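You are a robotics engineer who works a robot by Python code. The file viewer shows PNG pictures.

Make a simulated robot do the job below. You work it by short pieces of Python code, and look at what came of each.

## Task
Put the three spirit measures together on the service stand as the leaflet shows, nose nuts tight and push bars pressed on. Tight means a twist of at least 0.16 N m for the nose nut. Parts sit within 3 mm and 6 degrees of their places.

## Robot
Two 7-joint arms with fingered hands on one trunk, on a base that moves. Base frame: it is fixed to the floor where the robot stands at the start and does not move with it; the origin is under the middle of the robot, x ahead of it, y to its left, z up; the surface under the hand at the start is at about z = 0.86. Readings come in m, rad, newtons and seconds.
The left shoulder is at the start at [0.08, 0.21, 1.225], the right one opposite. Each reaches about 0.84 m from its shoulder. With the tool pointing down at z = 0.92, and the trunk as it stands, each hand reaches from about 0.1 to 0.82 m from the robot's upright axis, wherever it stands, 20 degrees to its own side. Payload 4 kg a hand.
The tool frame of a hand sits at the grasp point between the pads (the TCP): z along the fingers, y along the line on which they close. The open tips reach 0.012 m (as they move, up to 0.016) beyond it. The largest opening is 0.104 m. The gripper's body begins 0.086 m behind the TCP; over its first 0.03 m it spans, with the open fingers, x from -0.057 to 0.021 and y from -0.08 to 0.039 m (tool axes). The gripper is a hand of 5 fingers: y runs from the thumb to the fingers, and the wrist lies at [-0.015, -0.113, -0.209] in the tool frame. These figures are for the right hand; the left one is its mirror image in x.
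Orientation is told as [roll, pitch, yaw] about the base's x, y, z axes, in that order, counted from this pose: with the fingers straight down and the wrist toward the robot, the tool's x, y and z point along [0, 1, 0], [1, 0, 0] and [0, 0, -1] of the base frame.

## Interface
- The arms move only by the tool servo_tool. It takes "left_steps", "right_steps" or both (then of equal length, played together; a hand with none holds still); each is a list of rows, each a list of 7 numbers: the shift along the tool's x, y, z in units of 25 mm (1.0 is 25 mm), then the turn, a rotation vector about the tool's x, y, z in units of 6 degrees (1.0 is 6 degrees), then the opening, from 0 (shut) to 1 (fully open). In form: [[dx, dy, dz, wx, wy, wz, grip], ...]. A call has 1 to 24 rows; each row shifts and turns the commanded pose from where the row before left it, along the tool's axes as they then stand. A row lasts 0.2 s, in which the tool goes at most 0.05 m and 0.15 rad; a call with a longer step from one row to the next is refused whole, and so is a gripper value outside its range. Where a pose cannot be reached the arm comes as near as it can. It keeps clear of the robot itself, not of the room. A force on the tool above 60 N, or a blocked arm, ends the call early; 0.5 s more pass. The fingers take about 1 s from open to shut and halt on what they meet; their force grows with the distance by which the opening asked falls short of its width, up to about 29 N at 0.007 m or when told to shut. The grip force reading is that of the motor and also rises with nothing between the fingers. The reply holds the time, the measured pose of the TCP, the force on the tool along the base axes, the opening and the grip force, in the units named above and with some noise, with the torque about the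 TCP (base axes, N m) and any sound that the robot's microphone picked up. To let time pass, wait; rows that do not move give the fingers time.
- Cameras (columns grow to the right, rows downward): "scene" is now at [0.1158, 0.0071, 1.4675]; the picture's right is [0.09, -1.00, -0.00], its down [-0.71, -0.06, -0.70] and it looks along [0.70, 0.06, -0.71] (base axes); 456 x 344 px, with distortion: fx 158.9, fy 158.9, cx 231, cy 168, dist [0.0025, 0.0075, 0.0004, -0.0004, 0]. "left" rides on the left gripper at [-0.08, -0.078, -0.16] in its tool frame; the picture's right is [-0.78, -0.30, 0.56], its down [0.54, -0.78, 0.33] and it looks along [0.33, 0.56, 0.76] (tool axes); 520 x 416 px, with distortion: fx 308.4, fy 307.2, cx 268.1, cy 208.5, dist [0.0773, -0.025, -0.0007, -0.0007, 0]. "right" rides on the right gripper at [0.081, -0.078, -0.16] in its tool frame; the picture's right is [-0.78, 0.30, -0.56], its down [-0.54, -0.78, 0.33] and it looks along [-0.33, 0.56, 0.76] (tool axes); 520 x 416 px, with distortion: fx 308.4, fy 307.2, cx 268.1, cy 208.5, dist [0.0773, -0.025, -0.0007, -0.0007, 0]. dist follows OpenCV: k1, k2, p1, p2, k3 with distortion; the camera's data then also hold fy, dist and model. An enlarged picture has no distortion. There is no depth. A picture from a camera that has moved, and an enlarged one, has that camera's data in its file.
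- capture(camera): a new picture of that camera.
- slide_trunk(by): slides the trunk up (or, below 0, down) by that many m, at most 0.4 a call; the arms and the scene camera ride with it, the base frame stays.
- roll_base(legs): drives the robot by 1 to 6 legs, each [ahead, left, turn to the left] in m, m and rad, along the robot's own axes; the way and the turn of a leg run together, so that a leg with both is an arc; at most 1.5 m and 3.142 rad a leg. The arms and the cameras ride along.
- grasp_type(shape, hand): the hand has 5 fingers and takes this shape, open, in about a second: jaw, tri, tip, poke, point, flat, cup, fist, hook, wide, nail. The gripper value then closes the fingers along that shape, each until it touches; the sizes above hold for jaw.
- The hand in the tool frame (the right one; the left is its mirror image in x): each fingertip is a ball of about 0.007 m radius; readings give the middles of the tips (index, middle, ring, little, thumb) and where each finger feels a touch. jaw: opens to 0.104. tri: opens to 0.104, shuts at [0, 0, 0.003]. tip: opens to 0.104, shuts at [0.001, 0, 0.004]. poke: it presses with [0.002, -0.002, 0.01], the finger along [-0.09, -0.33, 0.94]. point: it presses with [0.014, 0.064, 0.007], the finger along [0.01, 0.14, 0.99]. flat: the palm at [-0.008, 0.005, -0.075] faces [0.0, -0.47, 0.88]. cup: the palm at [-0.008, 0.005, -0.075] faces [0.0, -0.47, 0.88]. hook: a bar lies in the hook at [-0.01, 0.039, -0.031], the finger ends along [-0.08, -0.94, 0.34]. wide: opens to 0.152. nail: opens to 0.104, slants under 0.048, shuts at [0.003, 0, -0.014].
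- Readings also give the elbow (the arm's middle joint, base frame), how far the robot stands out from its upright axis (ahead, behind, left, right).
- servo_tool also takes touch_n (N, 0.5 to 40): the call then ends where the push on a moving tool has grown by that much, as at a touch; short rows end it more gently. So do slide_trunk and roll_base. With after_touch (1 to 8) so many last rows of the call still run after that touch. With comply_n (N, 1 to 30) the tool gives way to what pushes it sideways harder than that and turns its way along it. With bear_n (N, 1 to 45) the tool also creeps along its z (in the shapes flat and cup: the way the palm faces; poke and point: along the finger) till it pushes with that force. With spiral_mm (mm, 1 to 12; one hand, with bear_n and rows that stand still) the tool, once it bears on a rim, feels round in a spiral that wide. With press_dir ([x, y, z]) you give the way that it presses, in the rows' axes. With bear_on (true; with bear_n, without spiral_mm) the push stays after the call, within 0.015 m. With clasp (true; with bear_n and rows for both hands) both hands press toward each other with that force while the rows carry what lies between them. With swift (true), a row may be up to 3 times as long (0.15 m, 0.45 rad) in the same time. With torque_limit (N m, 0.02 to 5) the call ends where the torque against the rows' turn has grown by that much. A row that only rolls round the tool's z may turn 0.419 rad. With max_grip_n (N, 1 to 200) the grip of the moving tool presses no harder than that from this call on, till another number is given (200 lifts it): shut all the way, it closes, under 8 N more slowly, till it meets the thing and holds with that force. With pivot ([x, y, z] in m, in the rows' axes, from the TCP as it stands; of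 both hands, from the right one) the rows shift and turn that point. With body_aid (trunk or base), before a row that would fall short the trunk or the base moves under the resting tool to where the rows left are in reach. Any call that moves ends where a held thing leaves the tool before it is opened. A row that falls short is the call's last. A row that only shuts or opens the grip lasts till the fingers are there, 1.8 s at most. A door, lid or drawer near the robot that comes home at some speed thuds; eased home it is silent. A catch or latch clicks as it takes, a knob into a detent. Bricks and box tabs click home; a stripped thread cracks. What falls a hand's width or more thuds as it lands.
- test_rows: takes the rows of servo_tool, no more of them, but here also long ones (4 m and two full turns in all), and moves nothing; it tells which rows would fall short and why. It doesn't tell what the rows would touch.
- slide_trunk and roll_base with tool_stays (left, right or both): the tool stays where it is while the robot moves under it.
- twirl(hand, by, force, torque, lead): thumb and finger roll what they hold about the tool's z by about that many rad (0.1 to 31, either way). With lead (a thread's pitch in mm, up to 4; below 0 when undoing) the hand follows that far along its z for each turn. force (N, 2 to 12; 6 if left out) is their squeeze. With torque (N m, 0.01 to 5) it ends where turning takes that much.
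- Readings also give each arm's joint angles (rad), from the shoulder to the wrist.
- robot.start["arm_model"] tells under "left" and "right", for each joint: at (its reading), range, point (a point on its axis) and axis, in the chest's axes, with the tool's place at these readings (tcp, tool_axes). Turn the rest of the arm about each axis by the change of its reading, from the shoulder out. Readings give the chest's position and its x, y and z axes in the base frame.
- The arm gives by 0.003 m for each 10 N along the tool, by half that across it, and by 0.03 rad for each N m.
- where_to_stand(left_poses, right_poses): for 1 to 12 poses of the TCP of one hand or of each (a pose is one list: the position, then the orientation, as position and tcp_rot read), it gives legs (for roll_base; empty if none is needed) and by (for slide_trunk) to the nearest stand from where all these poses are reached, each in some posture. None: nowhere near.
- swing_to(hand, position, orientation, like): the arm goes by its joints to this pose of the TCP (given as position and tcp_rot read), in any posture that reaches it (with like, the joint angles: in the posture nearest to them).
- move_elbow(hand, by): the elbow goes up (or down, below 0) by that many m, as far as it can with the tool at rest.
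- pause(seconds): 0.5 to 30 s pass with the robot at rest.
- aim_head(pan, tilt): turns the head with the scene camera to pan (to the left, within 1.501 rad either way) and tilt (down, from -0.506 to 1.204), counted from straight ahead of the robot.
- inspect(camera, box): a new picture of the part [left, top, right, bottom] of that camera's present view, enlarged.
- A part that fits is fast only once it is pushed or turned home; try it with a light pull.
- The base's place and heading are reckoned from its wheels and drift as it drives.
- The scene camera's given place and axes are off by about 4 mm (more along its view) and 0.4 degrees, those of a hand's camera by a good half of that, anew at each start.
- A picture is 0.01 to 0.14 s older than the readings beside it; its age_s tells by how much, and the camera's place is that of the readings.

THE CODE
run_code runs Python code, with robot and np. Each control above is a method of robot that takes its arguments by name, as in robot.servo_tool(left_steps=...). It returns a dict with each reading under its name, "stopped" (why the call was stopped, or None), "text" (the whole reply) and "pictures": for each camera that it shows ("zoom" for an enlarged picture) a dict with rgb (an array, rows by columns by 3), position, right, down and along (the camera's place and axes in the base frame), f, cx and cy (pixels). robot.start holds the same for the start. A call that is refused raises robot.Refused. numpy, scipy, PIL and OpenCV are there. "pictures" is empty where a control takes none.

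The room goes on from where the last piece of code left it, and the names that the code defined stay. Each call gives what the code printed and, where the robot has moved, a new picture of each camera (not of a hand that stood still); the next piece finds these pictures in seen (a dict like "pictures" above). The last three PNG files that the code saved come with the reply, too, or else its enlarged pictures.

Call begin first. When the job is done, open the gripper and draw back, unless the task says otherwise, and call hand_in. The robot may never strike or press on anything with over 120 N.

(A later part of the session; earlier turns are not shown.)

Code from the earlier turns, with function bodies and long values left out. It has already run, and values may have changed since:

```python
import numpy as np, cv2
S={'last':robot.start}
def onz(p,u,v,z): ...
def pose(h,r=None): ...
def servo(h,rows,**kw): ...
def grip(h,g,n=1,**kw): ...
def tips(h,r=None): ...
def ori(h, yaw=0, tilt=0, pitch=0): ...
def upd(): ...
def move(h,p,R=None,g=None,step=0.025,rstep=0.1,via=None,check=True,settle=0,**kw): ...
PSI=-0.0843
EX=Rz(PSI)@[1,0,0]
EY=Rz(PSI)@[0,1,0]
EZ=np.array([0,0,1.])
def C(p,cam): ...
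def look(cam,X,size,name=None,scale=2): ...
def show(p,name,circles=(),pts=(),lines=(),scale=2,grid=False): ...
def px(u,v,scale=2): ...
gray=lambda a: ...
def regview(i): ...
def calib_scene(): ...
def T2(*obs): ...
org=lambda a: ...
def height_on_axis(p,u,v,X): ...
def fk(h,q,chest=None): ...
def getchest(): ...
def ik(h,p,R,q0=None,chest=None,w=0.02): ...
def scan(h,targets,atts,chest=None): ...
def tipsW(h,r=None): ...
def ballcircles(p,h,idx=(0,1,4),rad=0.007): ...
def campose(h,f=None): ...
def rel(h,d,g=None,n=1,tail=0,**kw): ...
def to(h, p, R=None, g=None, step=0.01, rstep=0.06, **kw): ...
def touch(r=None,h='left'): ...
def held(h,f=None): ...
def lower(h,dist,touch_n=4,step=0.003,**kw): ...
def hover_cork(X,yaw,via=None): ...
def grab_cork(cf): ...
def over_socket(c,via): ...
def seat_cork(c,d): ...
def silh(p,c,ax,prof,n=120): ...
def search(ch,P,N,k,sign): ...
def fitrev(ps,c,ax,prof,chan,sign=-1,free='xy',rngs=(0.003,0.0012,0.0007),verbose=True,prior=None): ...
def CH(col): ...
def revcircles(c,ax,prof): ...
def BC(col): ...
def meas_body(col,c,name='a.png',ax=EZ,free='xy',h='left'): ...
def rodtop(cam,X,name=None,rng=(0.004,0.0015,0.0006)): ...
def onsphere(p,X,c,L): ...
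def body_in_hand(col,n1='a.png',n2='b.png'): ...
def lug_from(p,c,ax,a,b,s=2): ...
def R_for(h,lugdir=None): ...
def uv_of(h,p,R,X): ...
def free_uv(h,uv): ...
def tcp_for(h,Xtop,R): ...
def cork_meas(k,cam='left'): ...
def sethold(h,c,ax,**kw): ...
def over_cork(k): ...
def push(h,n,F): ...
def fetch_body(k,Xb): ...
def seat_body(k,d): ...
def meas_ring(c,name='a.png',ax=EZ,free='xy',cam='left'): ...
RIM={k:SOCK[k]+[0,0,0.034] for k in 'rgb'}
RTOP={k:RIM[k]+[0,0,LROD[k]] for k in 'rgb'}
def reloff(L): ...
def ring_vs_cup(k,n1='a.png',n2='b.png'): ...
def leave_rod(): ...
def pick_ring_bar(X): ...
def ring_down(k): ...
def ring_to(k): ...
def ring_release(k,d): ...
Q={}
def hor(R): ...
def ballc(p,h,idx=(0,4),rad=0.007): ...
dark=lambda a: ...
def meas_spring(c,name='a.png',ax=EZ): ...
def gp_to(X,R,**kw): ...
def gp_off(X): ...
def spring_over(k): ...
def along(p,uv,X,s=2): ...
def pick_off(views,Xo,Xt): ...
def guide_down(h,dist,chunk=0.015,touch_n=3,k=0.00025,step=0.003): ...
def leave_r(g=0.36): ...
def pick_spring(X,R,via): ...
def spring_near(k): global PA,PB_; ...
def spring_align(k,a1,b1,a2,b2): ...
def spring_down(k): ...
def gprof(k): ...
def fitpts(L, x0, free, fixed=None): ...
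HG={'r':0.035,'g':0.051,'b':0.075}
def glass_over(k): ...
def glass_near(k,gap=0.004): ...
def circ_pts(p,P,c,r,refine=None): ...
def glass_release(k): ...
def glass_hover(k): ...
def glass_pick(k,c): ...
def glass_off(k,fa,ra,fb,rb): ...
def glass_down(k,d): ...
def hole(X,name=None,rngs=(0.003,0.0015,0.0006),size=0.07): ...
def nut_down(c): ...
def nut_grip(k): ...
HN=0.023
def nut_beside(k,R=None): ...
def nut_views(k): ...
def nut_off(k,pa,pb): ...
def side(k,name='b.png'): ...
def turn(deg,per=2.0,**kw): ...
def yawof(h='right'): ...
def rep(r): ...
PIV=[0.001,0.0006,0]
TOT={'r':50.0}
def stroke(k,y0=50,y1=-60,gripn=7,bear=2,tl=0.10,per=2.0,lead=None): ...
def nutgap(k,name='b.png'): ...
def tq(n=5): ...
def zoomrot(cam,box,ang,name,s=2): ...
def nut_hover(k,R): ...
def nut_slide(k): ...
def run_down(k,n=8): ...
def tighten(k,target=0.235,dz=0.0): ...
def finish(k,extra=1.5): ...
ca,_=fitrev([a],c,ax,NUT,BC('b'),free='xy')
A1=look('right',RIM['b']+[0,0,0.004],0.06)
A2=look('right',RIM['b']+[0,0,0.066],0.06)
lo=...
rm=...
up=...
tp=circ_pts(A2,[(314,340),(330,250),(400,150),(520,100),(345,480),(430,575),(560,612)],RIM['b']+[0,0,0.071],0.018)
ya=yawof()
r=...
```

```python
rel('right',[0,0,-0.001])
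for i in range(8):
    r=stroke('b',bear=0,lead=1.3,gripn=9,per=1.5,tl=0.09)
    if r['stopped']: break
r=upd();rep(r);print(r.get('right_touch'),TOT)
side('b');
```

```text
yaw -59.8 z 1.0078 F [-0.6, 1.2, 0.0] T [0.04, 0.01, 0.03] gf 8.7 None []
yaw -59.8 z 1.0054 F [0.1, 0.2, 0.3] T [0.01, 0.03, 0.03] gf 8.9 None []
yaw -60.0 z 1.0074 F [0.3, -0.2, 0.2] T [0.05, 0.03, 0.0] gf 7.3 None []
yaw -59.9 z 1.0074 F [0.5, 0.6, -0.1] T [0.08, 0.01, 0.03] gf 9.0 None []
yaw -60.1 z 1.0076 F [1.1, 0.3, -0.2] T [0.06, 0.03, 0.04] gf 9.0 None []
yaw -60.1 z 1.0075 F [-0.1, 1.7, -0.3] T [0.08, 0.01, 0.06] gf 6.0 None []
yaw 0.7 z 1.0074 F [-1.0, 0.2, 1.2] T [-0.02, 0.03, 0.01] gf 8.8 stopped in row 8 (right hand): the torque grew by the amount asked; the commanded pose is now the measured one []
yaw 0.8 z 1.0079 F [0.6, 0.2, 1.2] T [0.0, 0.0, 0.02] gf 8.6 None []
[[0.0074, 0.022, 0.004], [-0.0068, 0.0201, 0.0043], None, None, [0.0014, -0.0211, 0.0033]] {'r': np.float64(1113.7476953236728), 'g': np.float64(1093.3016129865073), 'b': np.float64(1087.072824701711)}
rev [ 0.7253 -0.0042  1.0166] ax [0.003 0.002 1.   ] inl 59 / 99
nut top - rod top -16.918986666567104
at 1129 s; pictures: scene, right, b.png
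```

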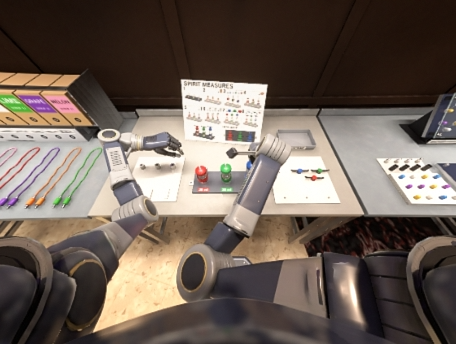

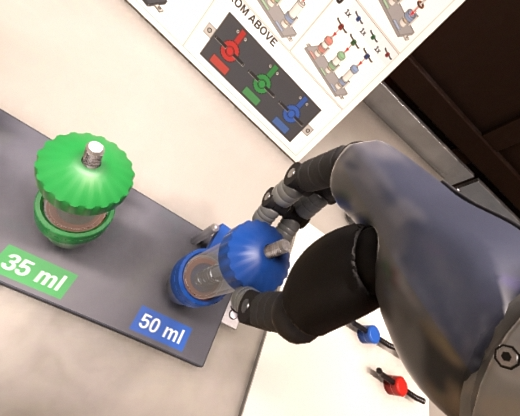

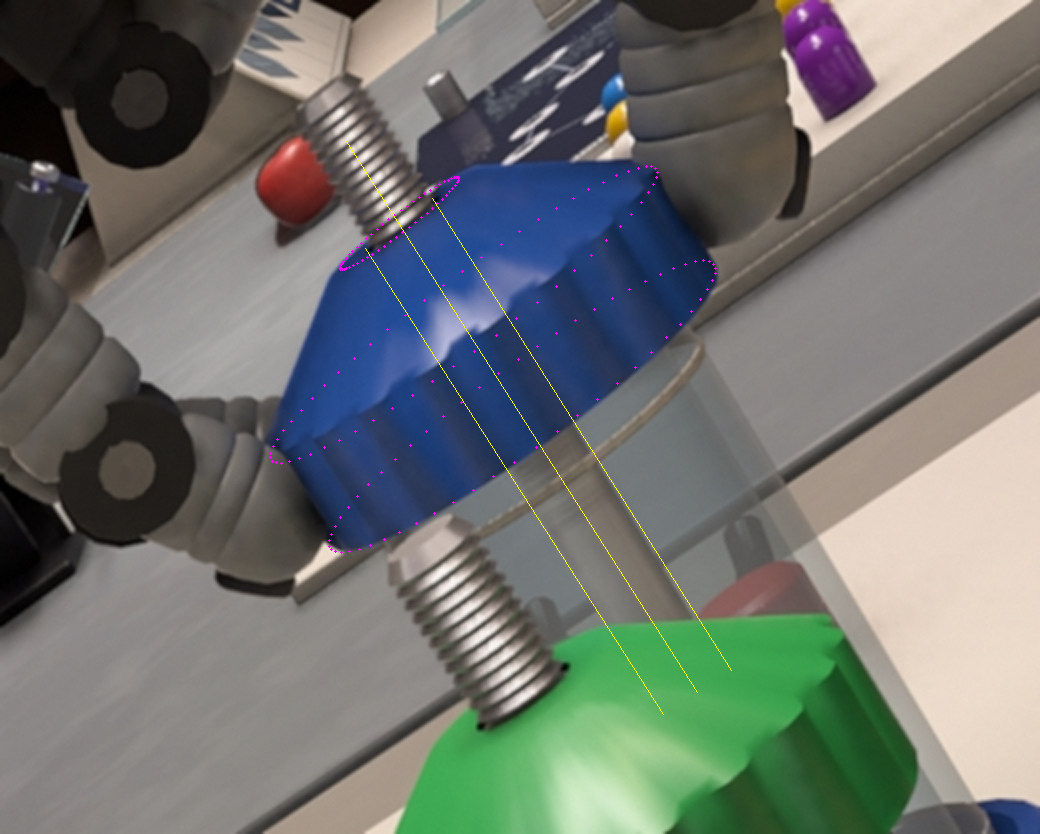

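```python
tighten('b',target=0.24,dz=-0.001)
```

```text
zero [-0.022  0.008 -0.002]
[[0.0081, 0.0233, 0.0048], [-0.0068, 0.0198, 0.0046], None, None, [0.0012, -0.0232, 0.003]] 14.1
yaw 16.5 [ 0.033 -0.043  0.123] [0.52, 1.06, 0.21] 13.9 []
yaw 12.3 [ 0.003 -0.013  0.117] [0.45, 0.69, 0.48] 14.0 []
yaw 8.5 [0.01  0.003 0.177] [-0.19, 0.84, 0.29] 13.7 []
yaw 6.4 [ 0.033 -0.03   0.21 ] [0.2, 0.49, 0.64] 14.2 []
yaw 4.7 [ 0.003 -0.023  0.213] [0.45, 0.49, 1.34] 13.7 []
yaw 2.4 [ 0.007 -0.033  0.18 ] [0.26, 0.61, 1.04] 13.5 []
yaw 0.5 [ 0.023 -0.033  0.233] [0.16, 0.16, 1.1] 14.4 []
yaw -1.5 [-0.003 -0.033  0.243] [0.28, 0.59, 1.15] 15.0 []
hold [-0.016 -0.022  0.232]
at 1158 s; pictures: scene
```

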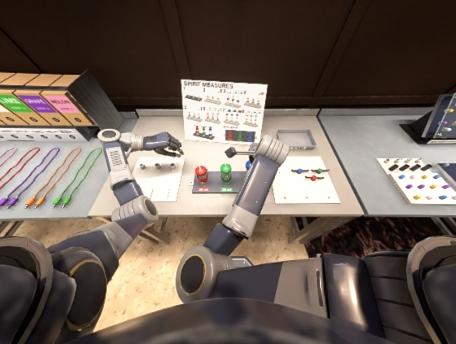

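```python
finish('b',extra=3)
```

```text
[]
hold [-0.026  0.002  0.222]
nut bottom above glass top 0.88 mm dx -2.72 turned 1112
at 1165 s; pictures: scene, right, b.png, a.png
```

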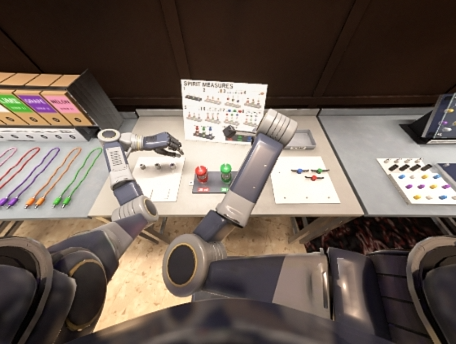

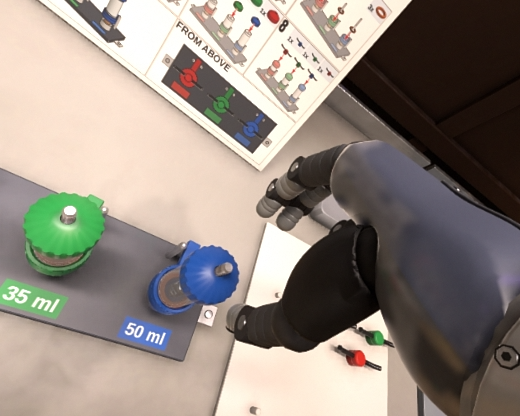

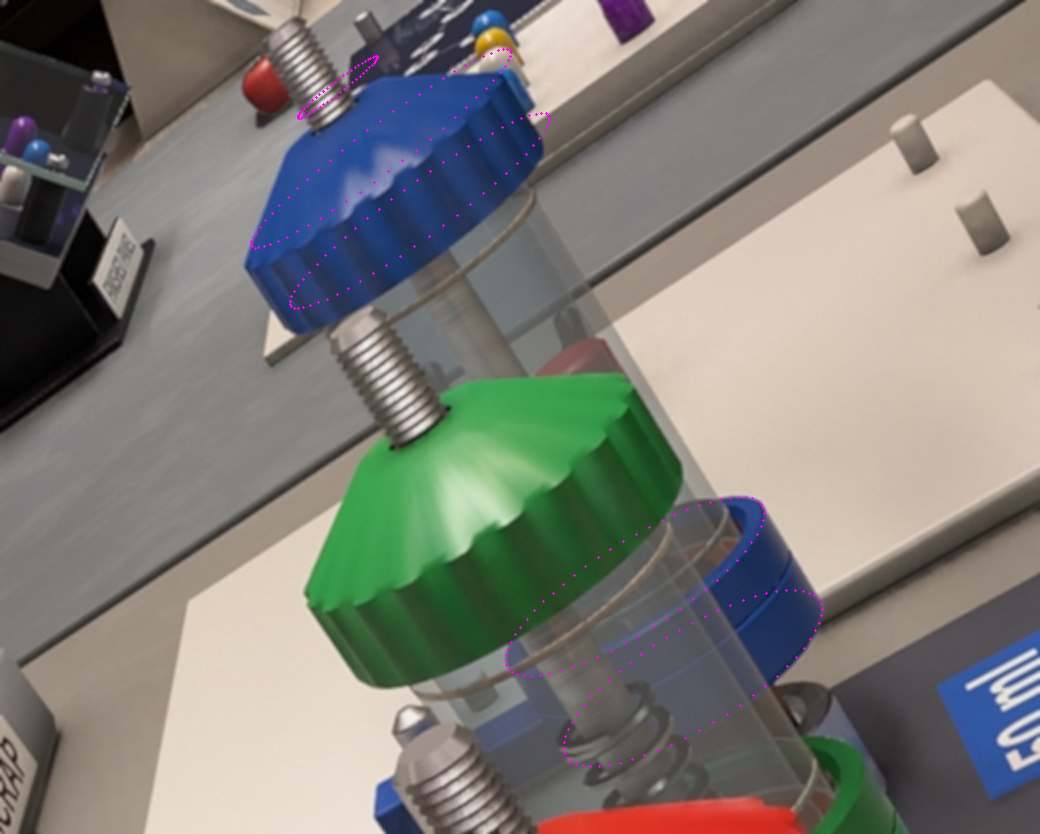

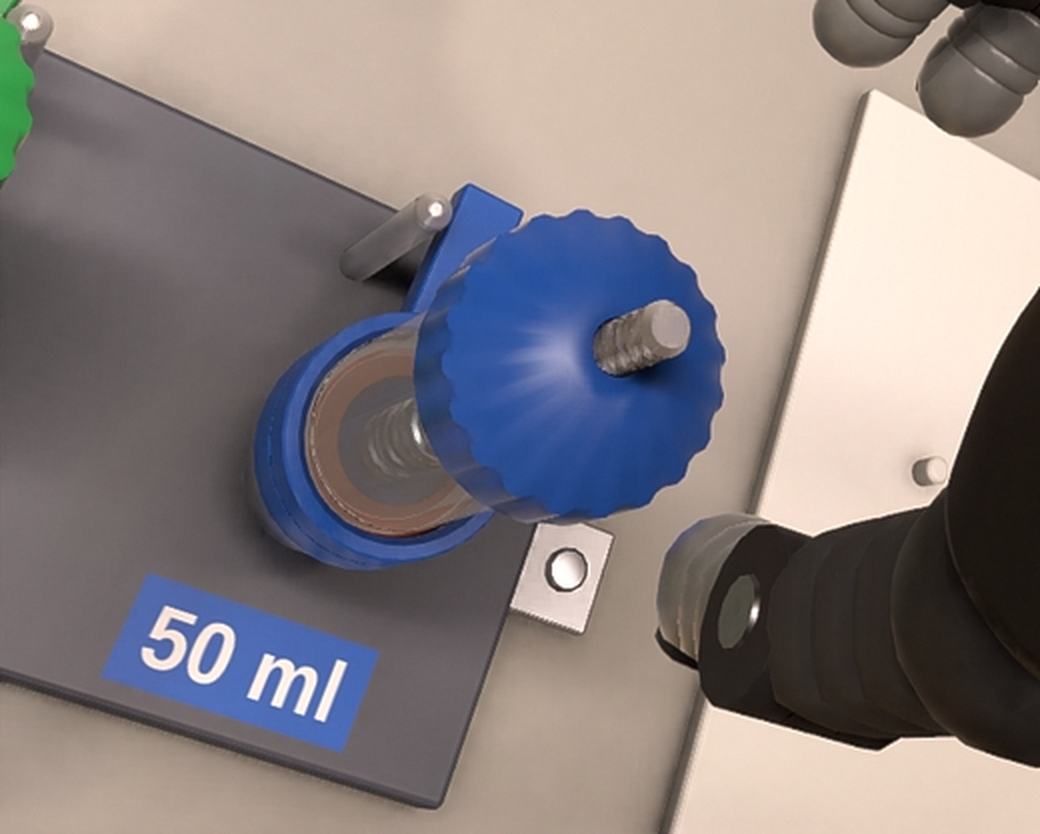

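```python
KNOWN=set(S['last'].keys())|set(robot.start.keys())|{'right_touch','left_touch','right_mean force','left_mean force',"right joints allow a turn about the tool's z of","left joints allow a turn about the tool's z of"}
def odd(r):
    o={k:r[k] for k in r if k not in KNOWN}
    if o: print('!!',o)
    return r
_servo0=servo;_upd0=upd
def servo(h,rows,**kw): return odd(_servo0(h,rows,**kw))
def upd(): return odd(_upd0())
rel('right',[0,0,-0.05],n=4);r=lower('right',0.02,2,step=0.003)
grip('right',0.47,max_grip_n=5);grip('right',0.0,max_grip_n=8);r=grip('right',0.0,max_grip_n=19);print(r['right_touch'],r['right_gripper_force'])
t=tq(2)
for i in range(10):
    a=2
    r=servo('right',[[0,0,0,0,0,a/12,0.0]]*2,pivot=PIV);TOT['b']+=a
    t=tq(4);print('yaw %.1f'%yawof(),t.round(3),S['last']['right_mean force'],S['last']['right_gripper_force'])
    if t[2]>0.25: break
print('hold',tq(6).round(3))
```

```text
lowered 20.8 of 20.0 mm stop: None F [-0.3, -0.5, -0.3] z 1.0052 []
[[0.0087, 0.0208, 0.0052], [-0.0071, 0.0184, 0.0057], None, None, [0.0004, -0.0215, 0.0023]] 13.5
yaw -6.9 [ 0.005 -0.032  0.075] [0.44, 0.13, 0.46] 19.1
yaw -8.6 [ 0.015 -0.008  0.178] [0.25, 0.89, 0.06] 19.1
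yaw -10.3 [-0.018 -0.062  0.288] [1.38, 0.71, 1.09] 19.5
hold [-0.012 -0.063  0.287]
at 1183 s; pictures: scene, right
```

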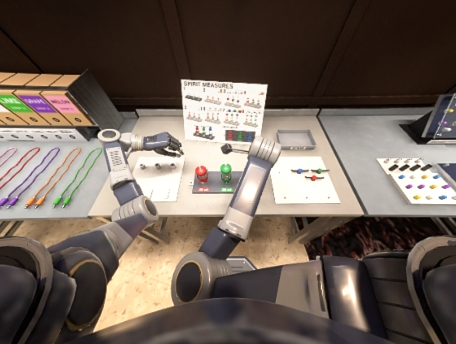

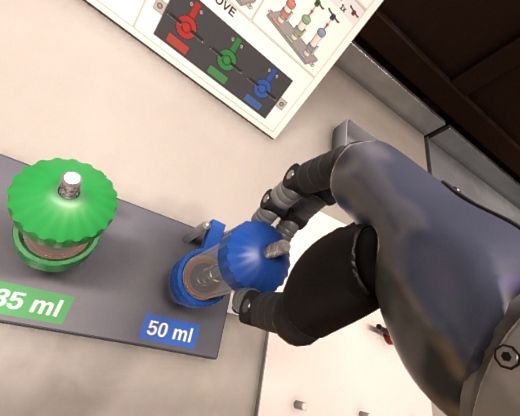

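```python
grip('right',0.56,max_grip_n=10);rel('right',[0,0,0.02],n=3);rel('right',[0,0,0.05],n=3,tail=1)
RB=ori('right',0,0,0)
move('right',[0.715,-0.33,0.955],RB,via=[([0.70,-0.15,1.07],RB),([0.715,-0.33,1.0],RB)],step=0.03);upd()
BV={k:look('right',Q['bar'+k]-[0,0,0.008],0.10) for k in 'rgb'}
BL={k:look('left',Q['bar'+k]-[0,0,0.008],0.07) for k in 'rgb'}
show(BV['r'],'a.png');show(BV['b'],'b.png');show(BL['r'],'c.png')
```

```text
at 1191 s; pictures: scene, right, a.png, b.png, c.png
```

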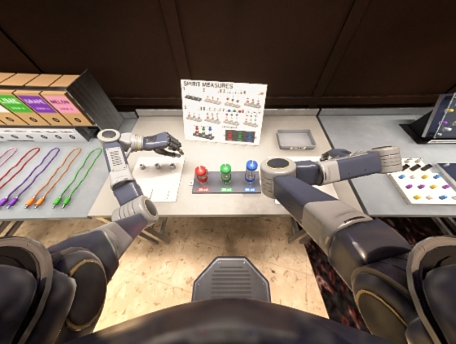

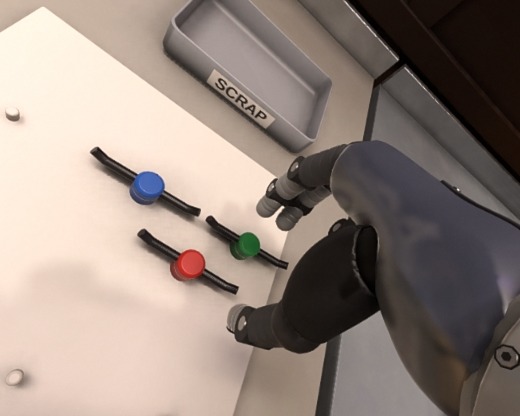

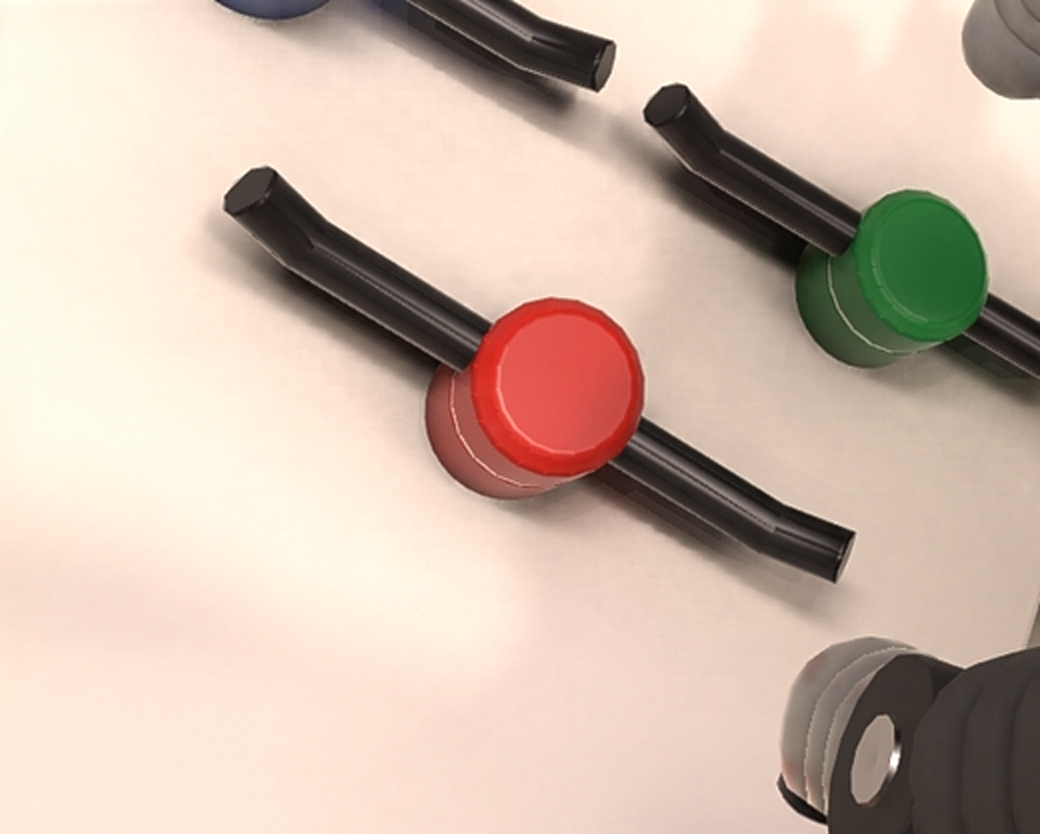

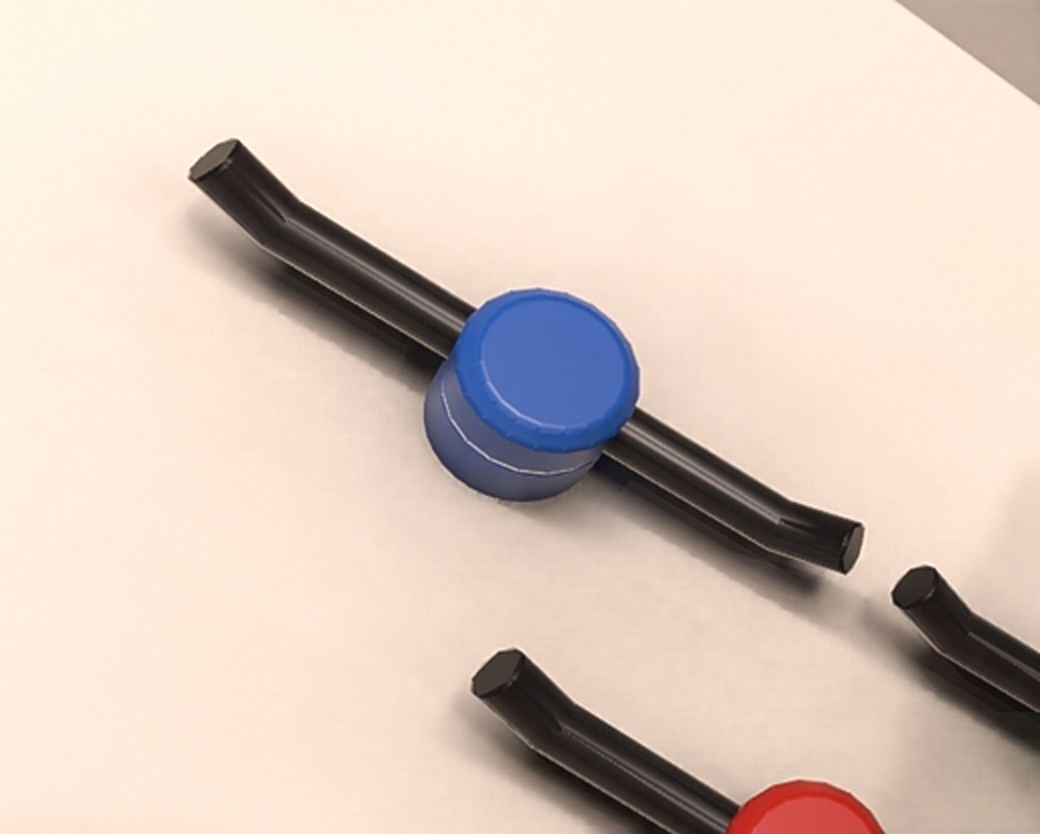

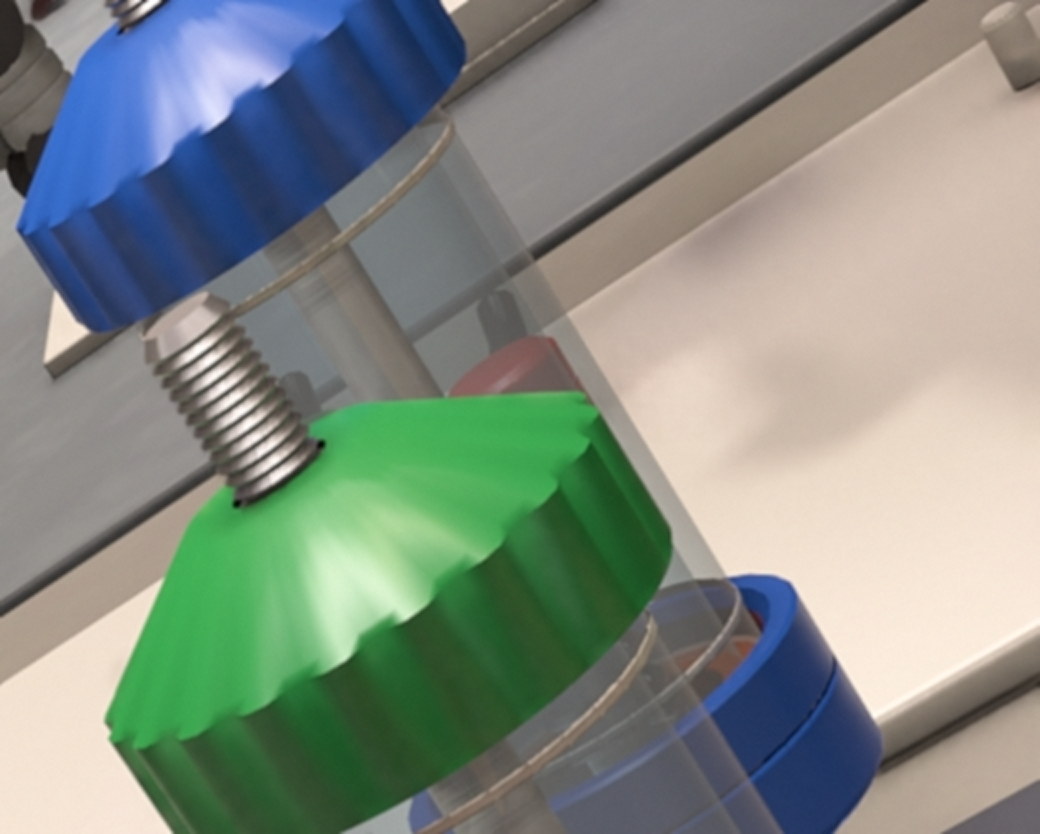

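```python
print(S['last']['right_elbow'],S['last']['right_joint angles'])
x=fitpts([(BV['r'],[(556,297),(620,322),(645,385),(615,455),(555,477),(490,440),(471,380),(500,318)],'top'),(BV['r'],[(425,415),(437,465),(470,492),(505,499),(435,375)],'foot')],[0.714,-0.302,0.867,0.02,0.01],'xyHR')
x=fitpts([(BV['b'],[(545,288),(610,312),(640,378),(610,438),(555,452),(485,425),(454,360),(480,308)],'top'),(BV['b'],[(424,415),(440,465),(480,493),(525,500),(570,488)],'foot')],[0.758,-0.25,0.867,0.02,0.01],'xyHR')
for k,a,b in (('r',(252,191),(845,556)),('b',(216,160),(853,547))):
    A=onz(BV[k],*px(*a),0.888);B=onz(BV[k],*px(*b),0.888);print(k,A,B,np.linalg.norm(A-B),np.degrees(np.arctan2((A-B)[1],(A-B)[0])-PSI)-90)
```

```text
[0.5746, -0.0321, 1.1498] [-0.241, 1.094, 1.559, 1.604, -0.456, -1.461, -1.375]
[ 0.7144 -0.3052  0.867   0.0177  0.0109] [-0.03  0.31 -0.03 -0.17  0.07  0.02  0.07  0.01 -0.16  0.33  0.11 -0.18 -0.24]
[ 0.759  -0.253   0.867   0.0171  0.011 ] [-0.03  0.59 -0.02 -0.03 -0.04  0.24  0.05 -0.28 -0.15  0.27  0.04 -0.24 -0.03]
r [ 0.7196 -0.2632  0.888 ] [ 0.7078 -0.3462  0.888 ] 0.08383730598243097 -3.3193549331806196
b [ 0.7611 -0.2111  0.888 ] [ 0.7541 -0.2949  0.888 ] 0.08402975514572328 0.03757843190922472
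at 1191 s; pictures: none, as the robot has not moved
```

```python
HB=0.0195
HUB=[(0,0.0092),(-0.0018,0.011),(-HB,0.011)]
BT={'r':np.array([0.7144,-0.3052,0.867+HB]),'b':np.array([0.759,-0.253,0.867+HB]),'g':np.array([0.7484,-0.3455,0.867+HB])}
def bar_hover(k,R,g=0.30):
    p0,Ra=pose('right');grip('right',g)
    if p0[2]>1.0:
        zt=max(1.09,p0[2]);via=[([p0[0],p0[1],zt],Ra),([0.68,min(p0[1],0.05),zt],R),([BT[k][0],BT[k][1],1.05],R),(BT[k]+[0,0,0.05],R)]
    else: via=[(BT[k]+[0,0,0.05],R)]
    move('right',BT[k]+[0,0,0.02],R,via=via,step=0.025);upd()
    return bar_fit(k,BT[k])
def bar_fit(k,c0,name='a.png'):
    q=look('right',c0-[0,0,0.008],0.10)
    c,ax=fitrev([q],c0,EZ,HUB,BC(k),free='xy');show(q,name,circles=revcircles(c,EZ,HUB)+ballc(q,'right',(0,1,4)))
    pc,Rc=campose('right');print('in tool',Rc.T@(c-pc));return c,q
c,q=bar_hover('b',RB);print(tips('right'))
```

```text
rev [ 0.7595 -0.2524  0.8865] ax [0. 0. 1.] inl 52 / 100
in tool [0.0016 0.0021 0.022 ]
[[ 0.0084  0.023   0.004 ]
 [-0.0089  0.0237  0.0043]
 [-0.0252 -0.0067 -0.0544]
 [-0.0361 -0.008  -0.0621]
 [ 0.0003 -0.0225  0.0032]]
at 1194 s; pictures: scene, right, a.png
```

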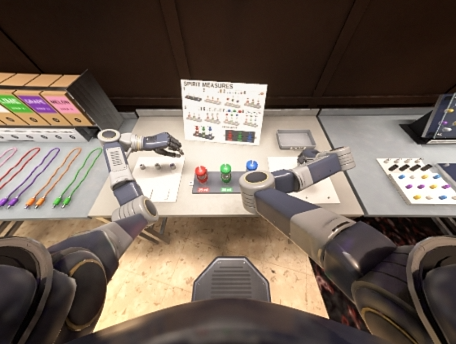

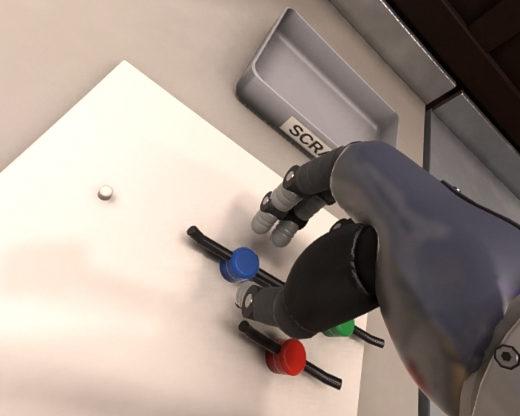

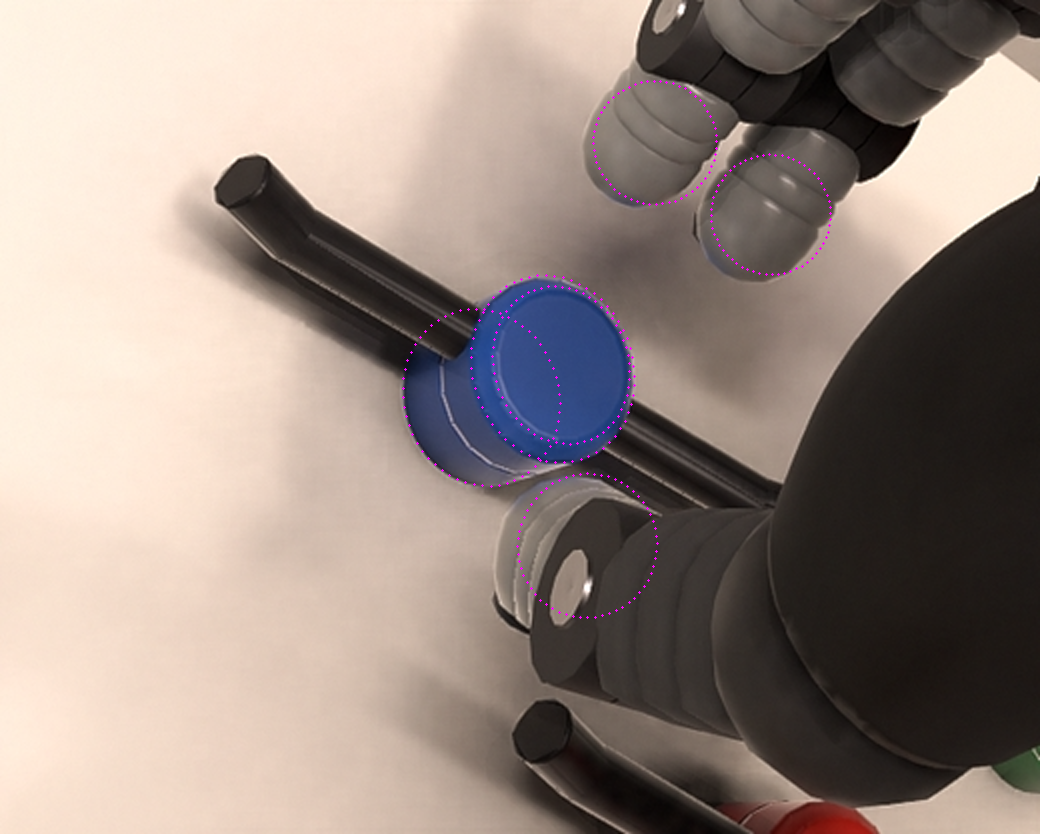

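```python
def bar_pick(k,c,zt=-0.003,ty=0.001):
    pc,Rc=campose('right');t=Rc.T@(c-pc);d=Rc@np.array([t[0]-0.0016,t[1]-ty,0]);d[2]=0
    rel('right',d,n=1,tail=1)
    r=lower('right',t[2]-zt,1.5,step=0.002);print(r['right_elbow'],r.get('right_touch'))
    if r['stopped']: raise RuntimeError('touch')
    grip('right',0.0,max_grip_n=4)
    r=grip('right',0.0,max_grip_n=12);print(r['right_touch'],r['right_grip_width'],r['right_gripper_force'])
    r=rel('right',[0,0,0.035],n=6,tail=1);print(r['right_touch'],r['right_gripper_force'])
    pc,Rc=campose('right');c0=pc+Rc@np.array([0.0016,0.001,zt])
    c,q=bar_fit(k,c0);sethold('right',c,EZ);return c,q
c,q=bar_pick('b',c)
```

```text
lowered 24.6 of 25.0 mm stop: None F [0.3, -0.1, 1.0] z 0.8828 []
[0.5364, 0.0224, 1.1229] None
[[0.0065, 0.0108, 0.0037], [-0.0058, 0.0096, 0.0036], None, None, [0.0006, -0.0088, 0.0029]] 0.0132 8.4
[[0.0058, 0.0105, 0.0042], [-0.0059, 0.0095, 0.004], None, None, [0.0007, -0.0086, 0.0033]] 8.4
rev [ 0.7615 -0.2517  0.9202] ax [0. 0. 1.] inl 47 / 94
in tool [ 0.0016  0.0012 -0.003 ]
at 1201 s; pictures: scene, right, a.png
```

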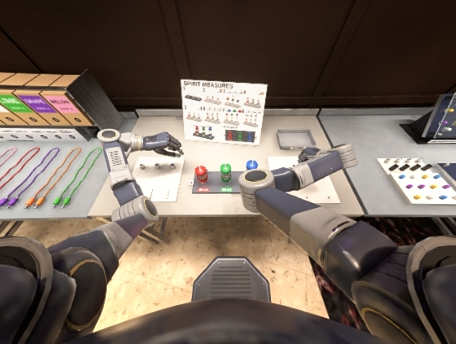

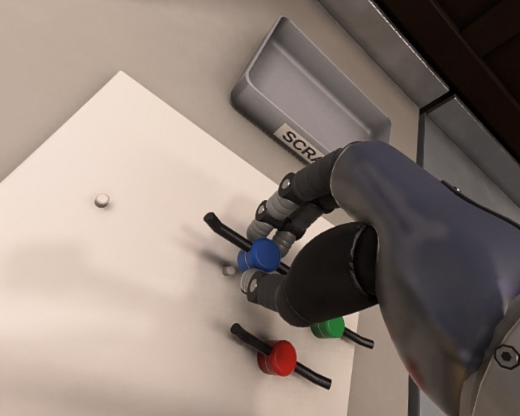

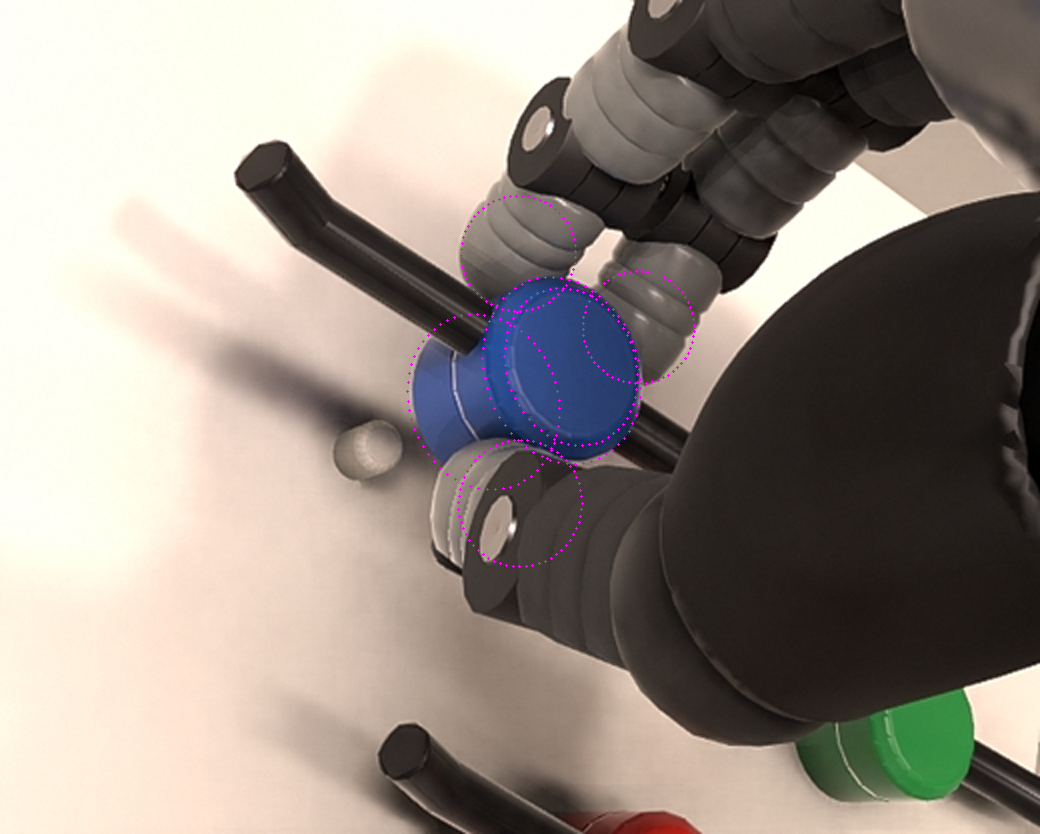

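```python
def bar_beside(k,R):
    tgt=tcp_for('right',RTOP[k]-0.016*EY+[0,0,HB+0.005],R);p0,Ra=pose('right');zt=1.09
    via=[([p0[0],p0[1],1.0],Ra),([0.66,-0.16,zt],R),(np.r_[(tgt-0.06*EX)[:2],zt],R),(np.r_[tgt[:2],max(tgt[2],zt-0.03)],R)]
    r=move('right',tgt,R,via=via,step=0.025);r=upd();print(r['right_elbow'])
    return bar_views(k)
def bar_views(k):
    c,ax=held('right');m=(c-[0,0,0.010]+RTOP[k])/2
    a=look('right',m,0.06);b=look('left',m,0.055)
    ca,_=fitrev([a],c,ax,HUB,BC(k),free='xy');cb,_=fitrev([b],c,ax,HUB,BC(k),free='xz')
    show(a,'a.png',circles=revcircles(ca,ax,HUB)+[(RTOP[k],0.003)]);show(b,'b.png',circles=revcircles(cb,ax,HUB)+[(RTOP[k],0.003)])
    return a,b,ca,cb
PA,PB_,ca,cb=bar_beside('b',RB)
```

```text
[0.3959, 0.1696, 1.17]
rev [ 0.7233 -0.019   1.0576] ax [-0.002  0.002  1.   ] inl 50 / 89
rev [ 0.7242 -0.0188  1.0588] ax [-0.002  0.002  1.   ] inl 53 / 100
at 1207 s; pictures: scene, right, a.png, b.png
```

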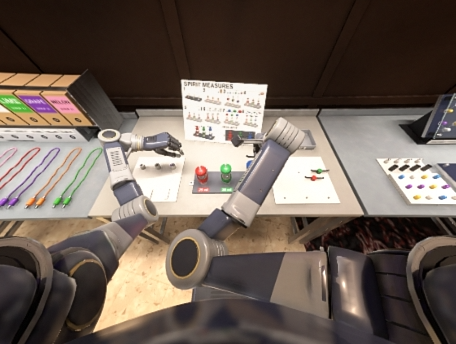

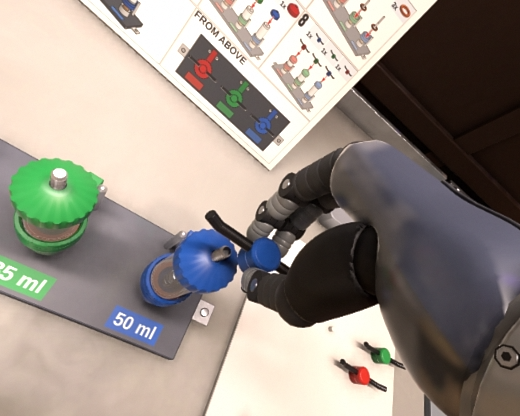

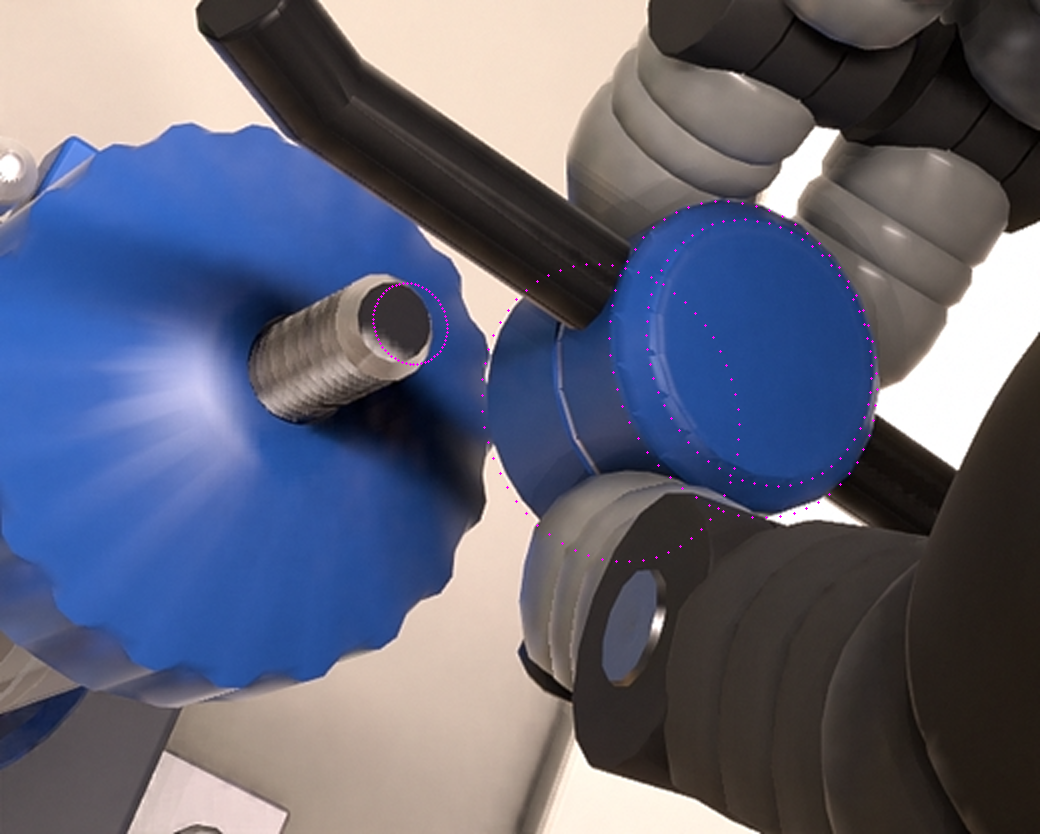

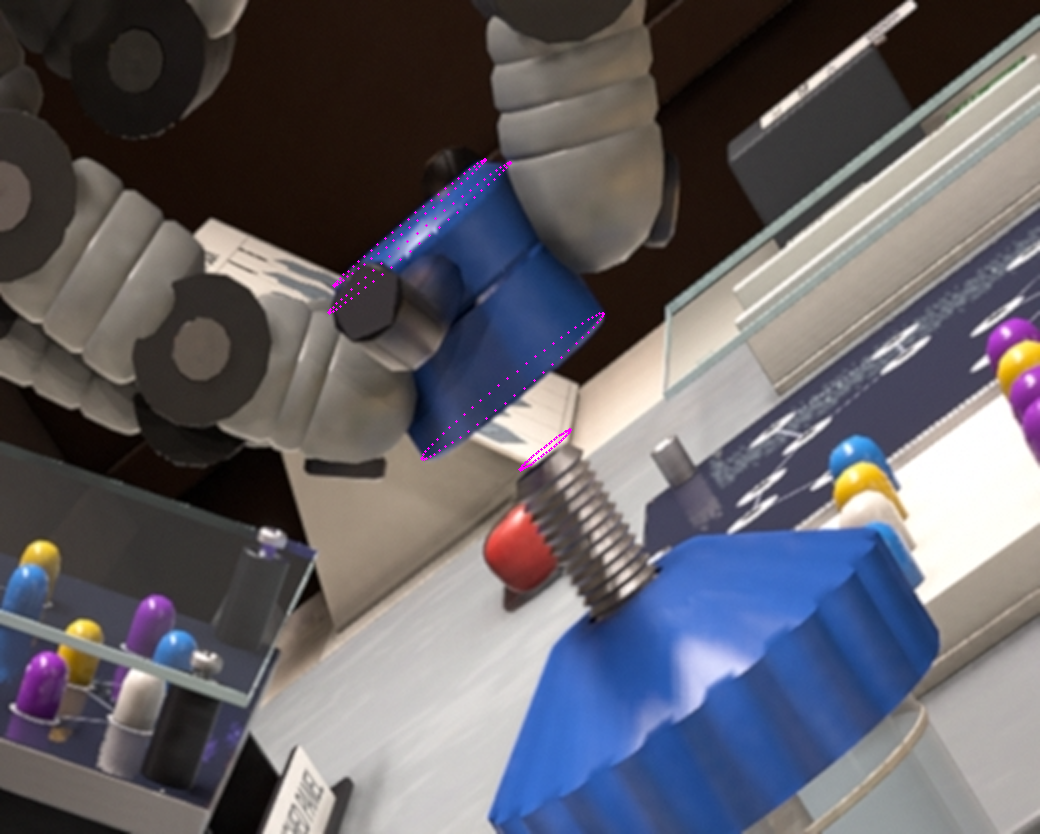

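```python
def bar_yaw(p,z,edges_):
    out=[]
    for a,b in edges_:
        A=onz(p,*px(*a),z);B=onz(p,*px(*b),z);d=A-B
        if d[1]<0: d=-d
        out.append(np.degrees(np.arctan2(d[1],d[0])-PSI)-90)
    return np.round(out,2)
print(bar_yaw(PA,ca[2]-0.006,[((362,62),(955,467)),((362,62),(628,240)),((298,142),(585,330)),((298,142),(832,492))]),yawof())
def bar_off(k,pa,pb):
    ax=held('right')[1]
    d,e=reloff([(PA['position'],ca-HB*ax,along(PA,pa,RTOP[k])),(PB_['position'],cb-HB*ax,along(PB_,pb,RTOP[k]))]);print('mouth - rod top',d*1000,e);return d
d=bar_off('b',(394,320),(543,460))
# lug headings from the scene camera
s=look('scene',RIM['g']+0.03*EX,0.3);show(s,'c.png')
```

```text
[-2.57 -1.96 -2.09 -2.11] 0.13178029288008913
mouth - rod top [ -1.2025 -16.0939   6.3067] [0.36, 0.36]
at 1207 s; pictures: c.png
```

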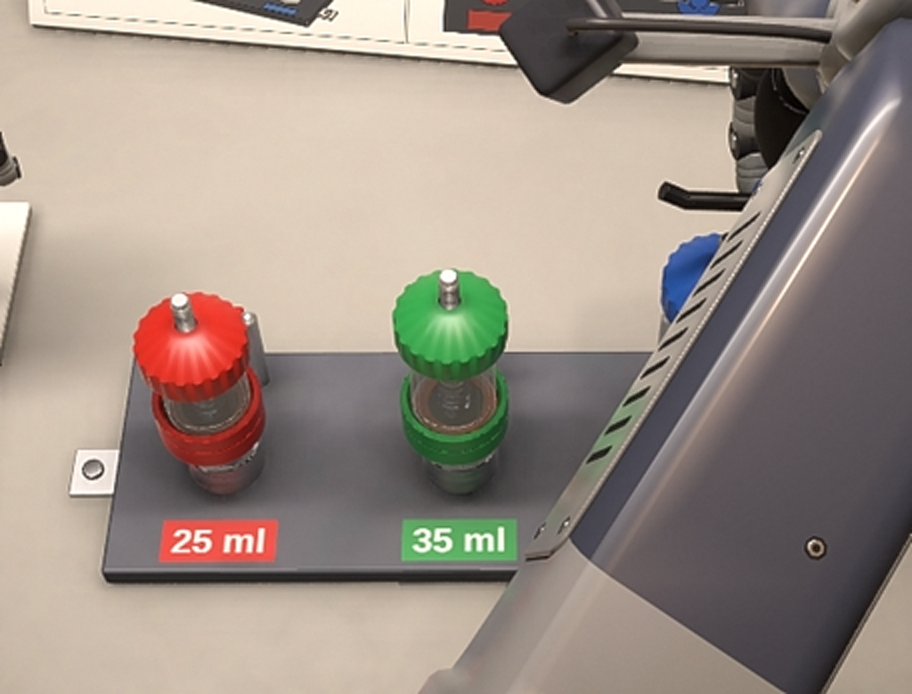

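```python
turn(-0.9,pivot=[0.001,0.001,0])
rel('right',[-d[0],-d[1],-(d[2]-0.0025)],n=4,tail=2)
def bside(k,name='b.png'):
    c,ax=held('right');b=look('left',c-[0,0,0.020],0.05)
    cb,_=fitrev([b],c,ax,HUB,BC(k),free='xz');show(b,name,circles=revcircles(cb,ax,HUB),lines=[(cb+0.005*ax,cb-0.04*ax),(cb+0.004*EX,cb+0.004*EX-0.04*ax),(cb-0.004*EX,cb-0.004*EX-0.04*ax)])
    a=look('right',c-[0,0,0.022],0.06);ca,_=fitrev([a],c,ax,HUB,BC(k),free='xy')
    zn=RIM[k][2]-0.004+HG[k]+HN-0.001
    show(a,'a.png',circles=revcircles(ca,ax,HUB)+[(np.r_[ca[:2],zn],0.0043),(np.r_[ca[:2],zn-0.0105],0.0228)])
    return b,a,cb,ca
b,a,cb,ca=bside('b')
```

```text
rev [ 0.7257 -0.0031  1.0556] ax [0.    0.002 1.   ] inl 48 / 96
rev [ 0.7245 -0.0033  1.0542] ax [0.    0.002 1.   ] inl 51 / 75
at 1209 s; pictures: scene, right, b.png, a.png
```

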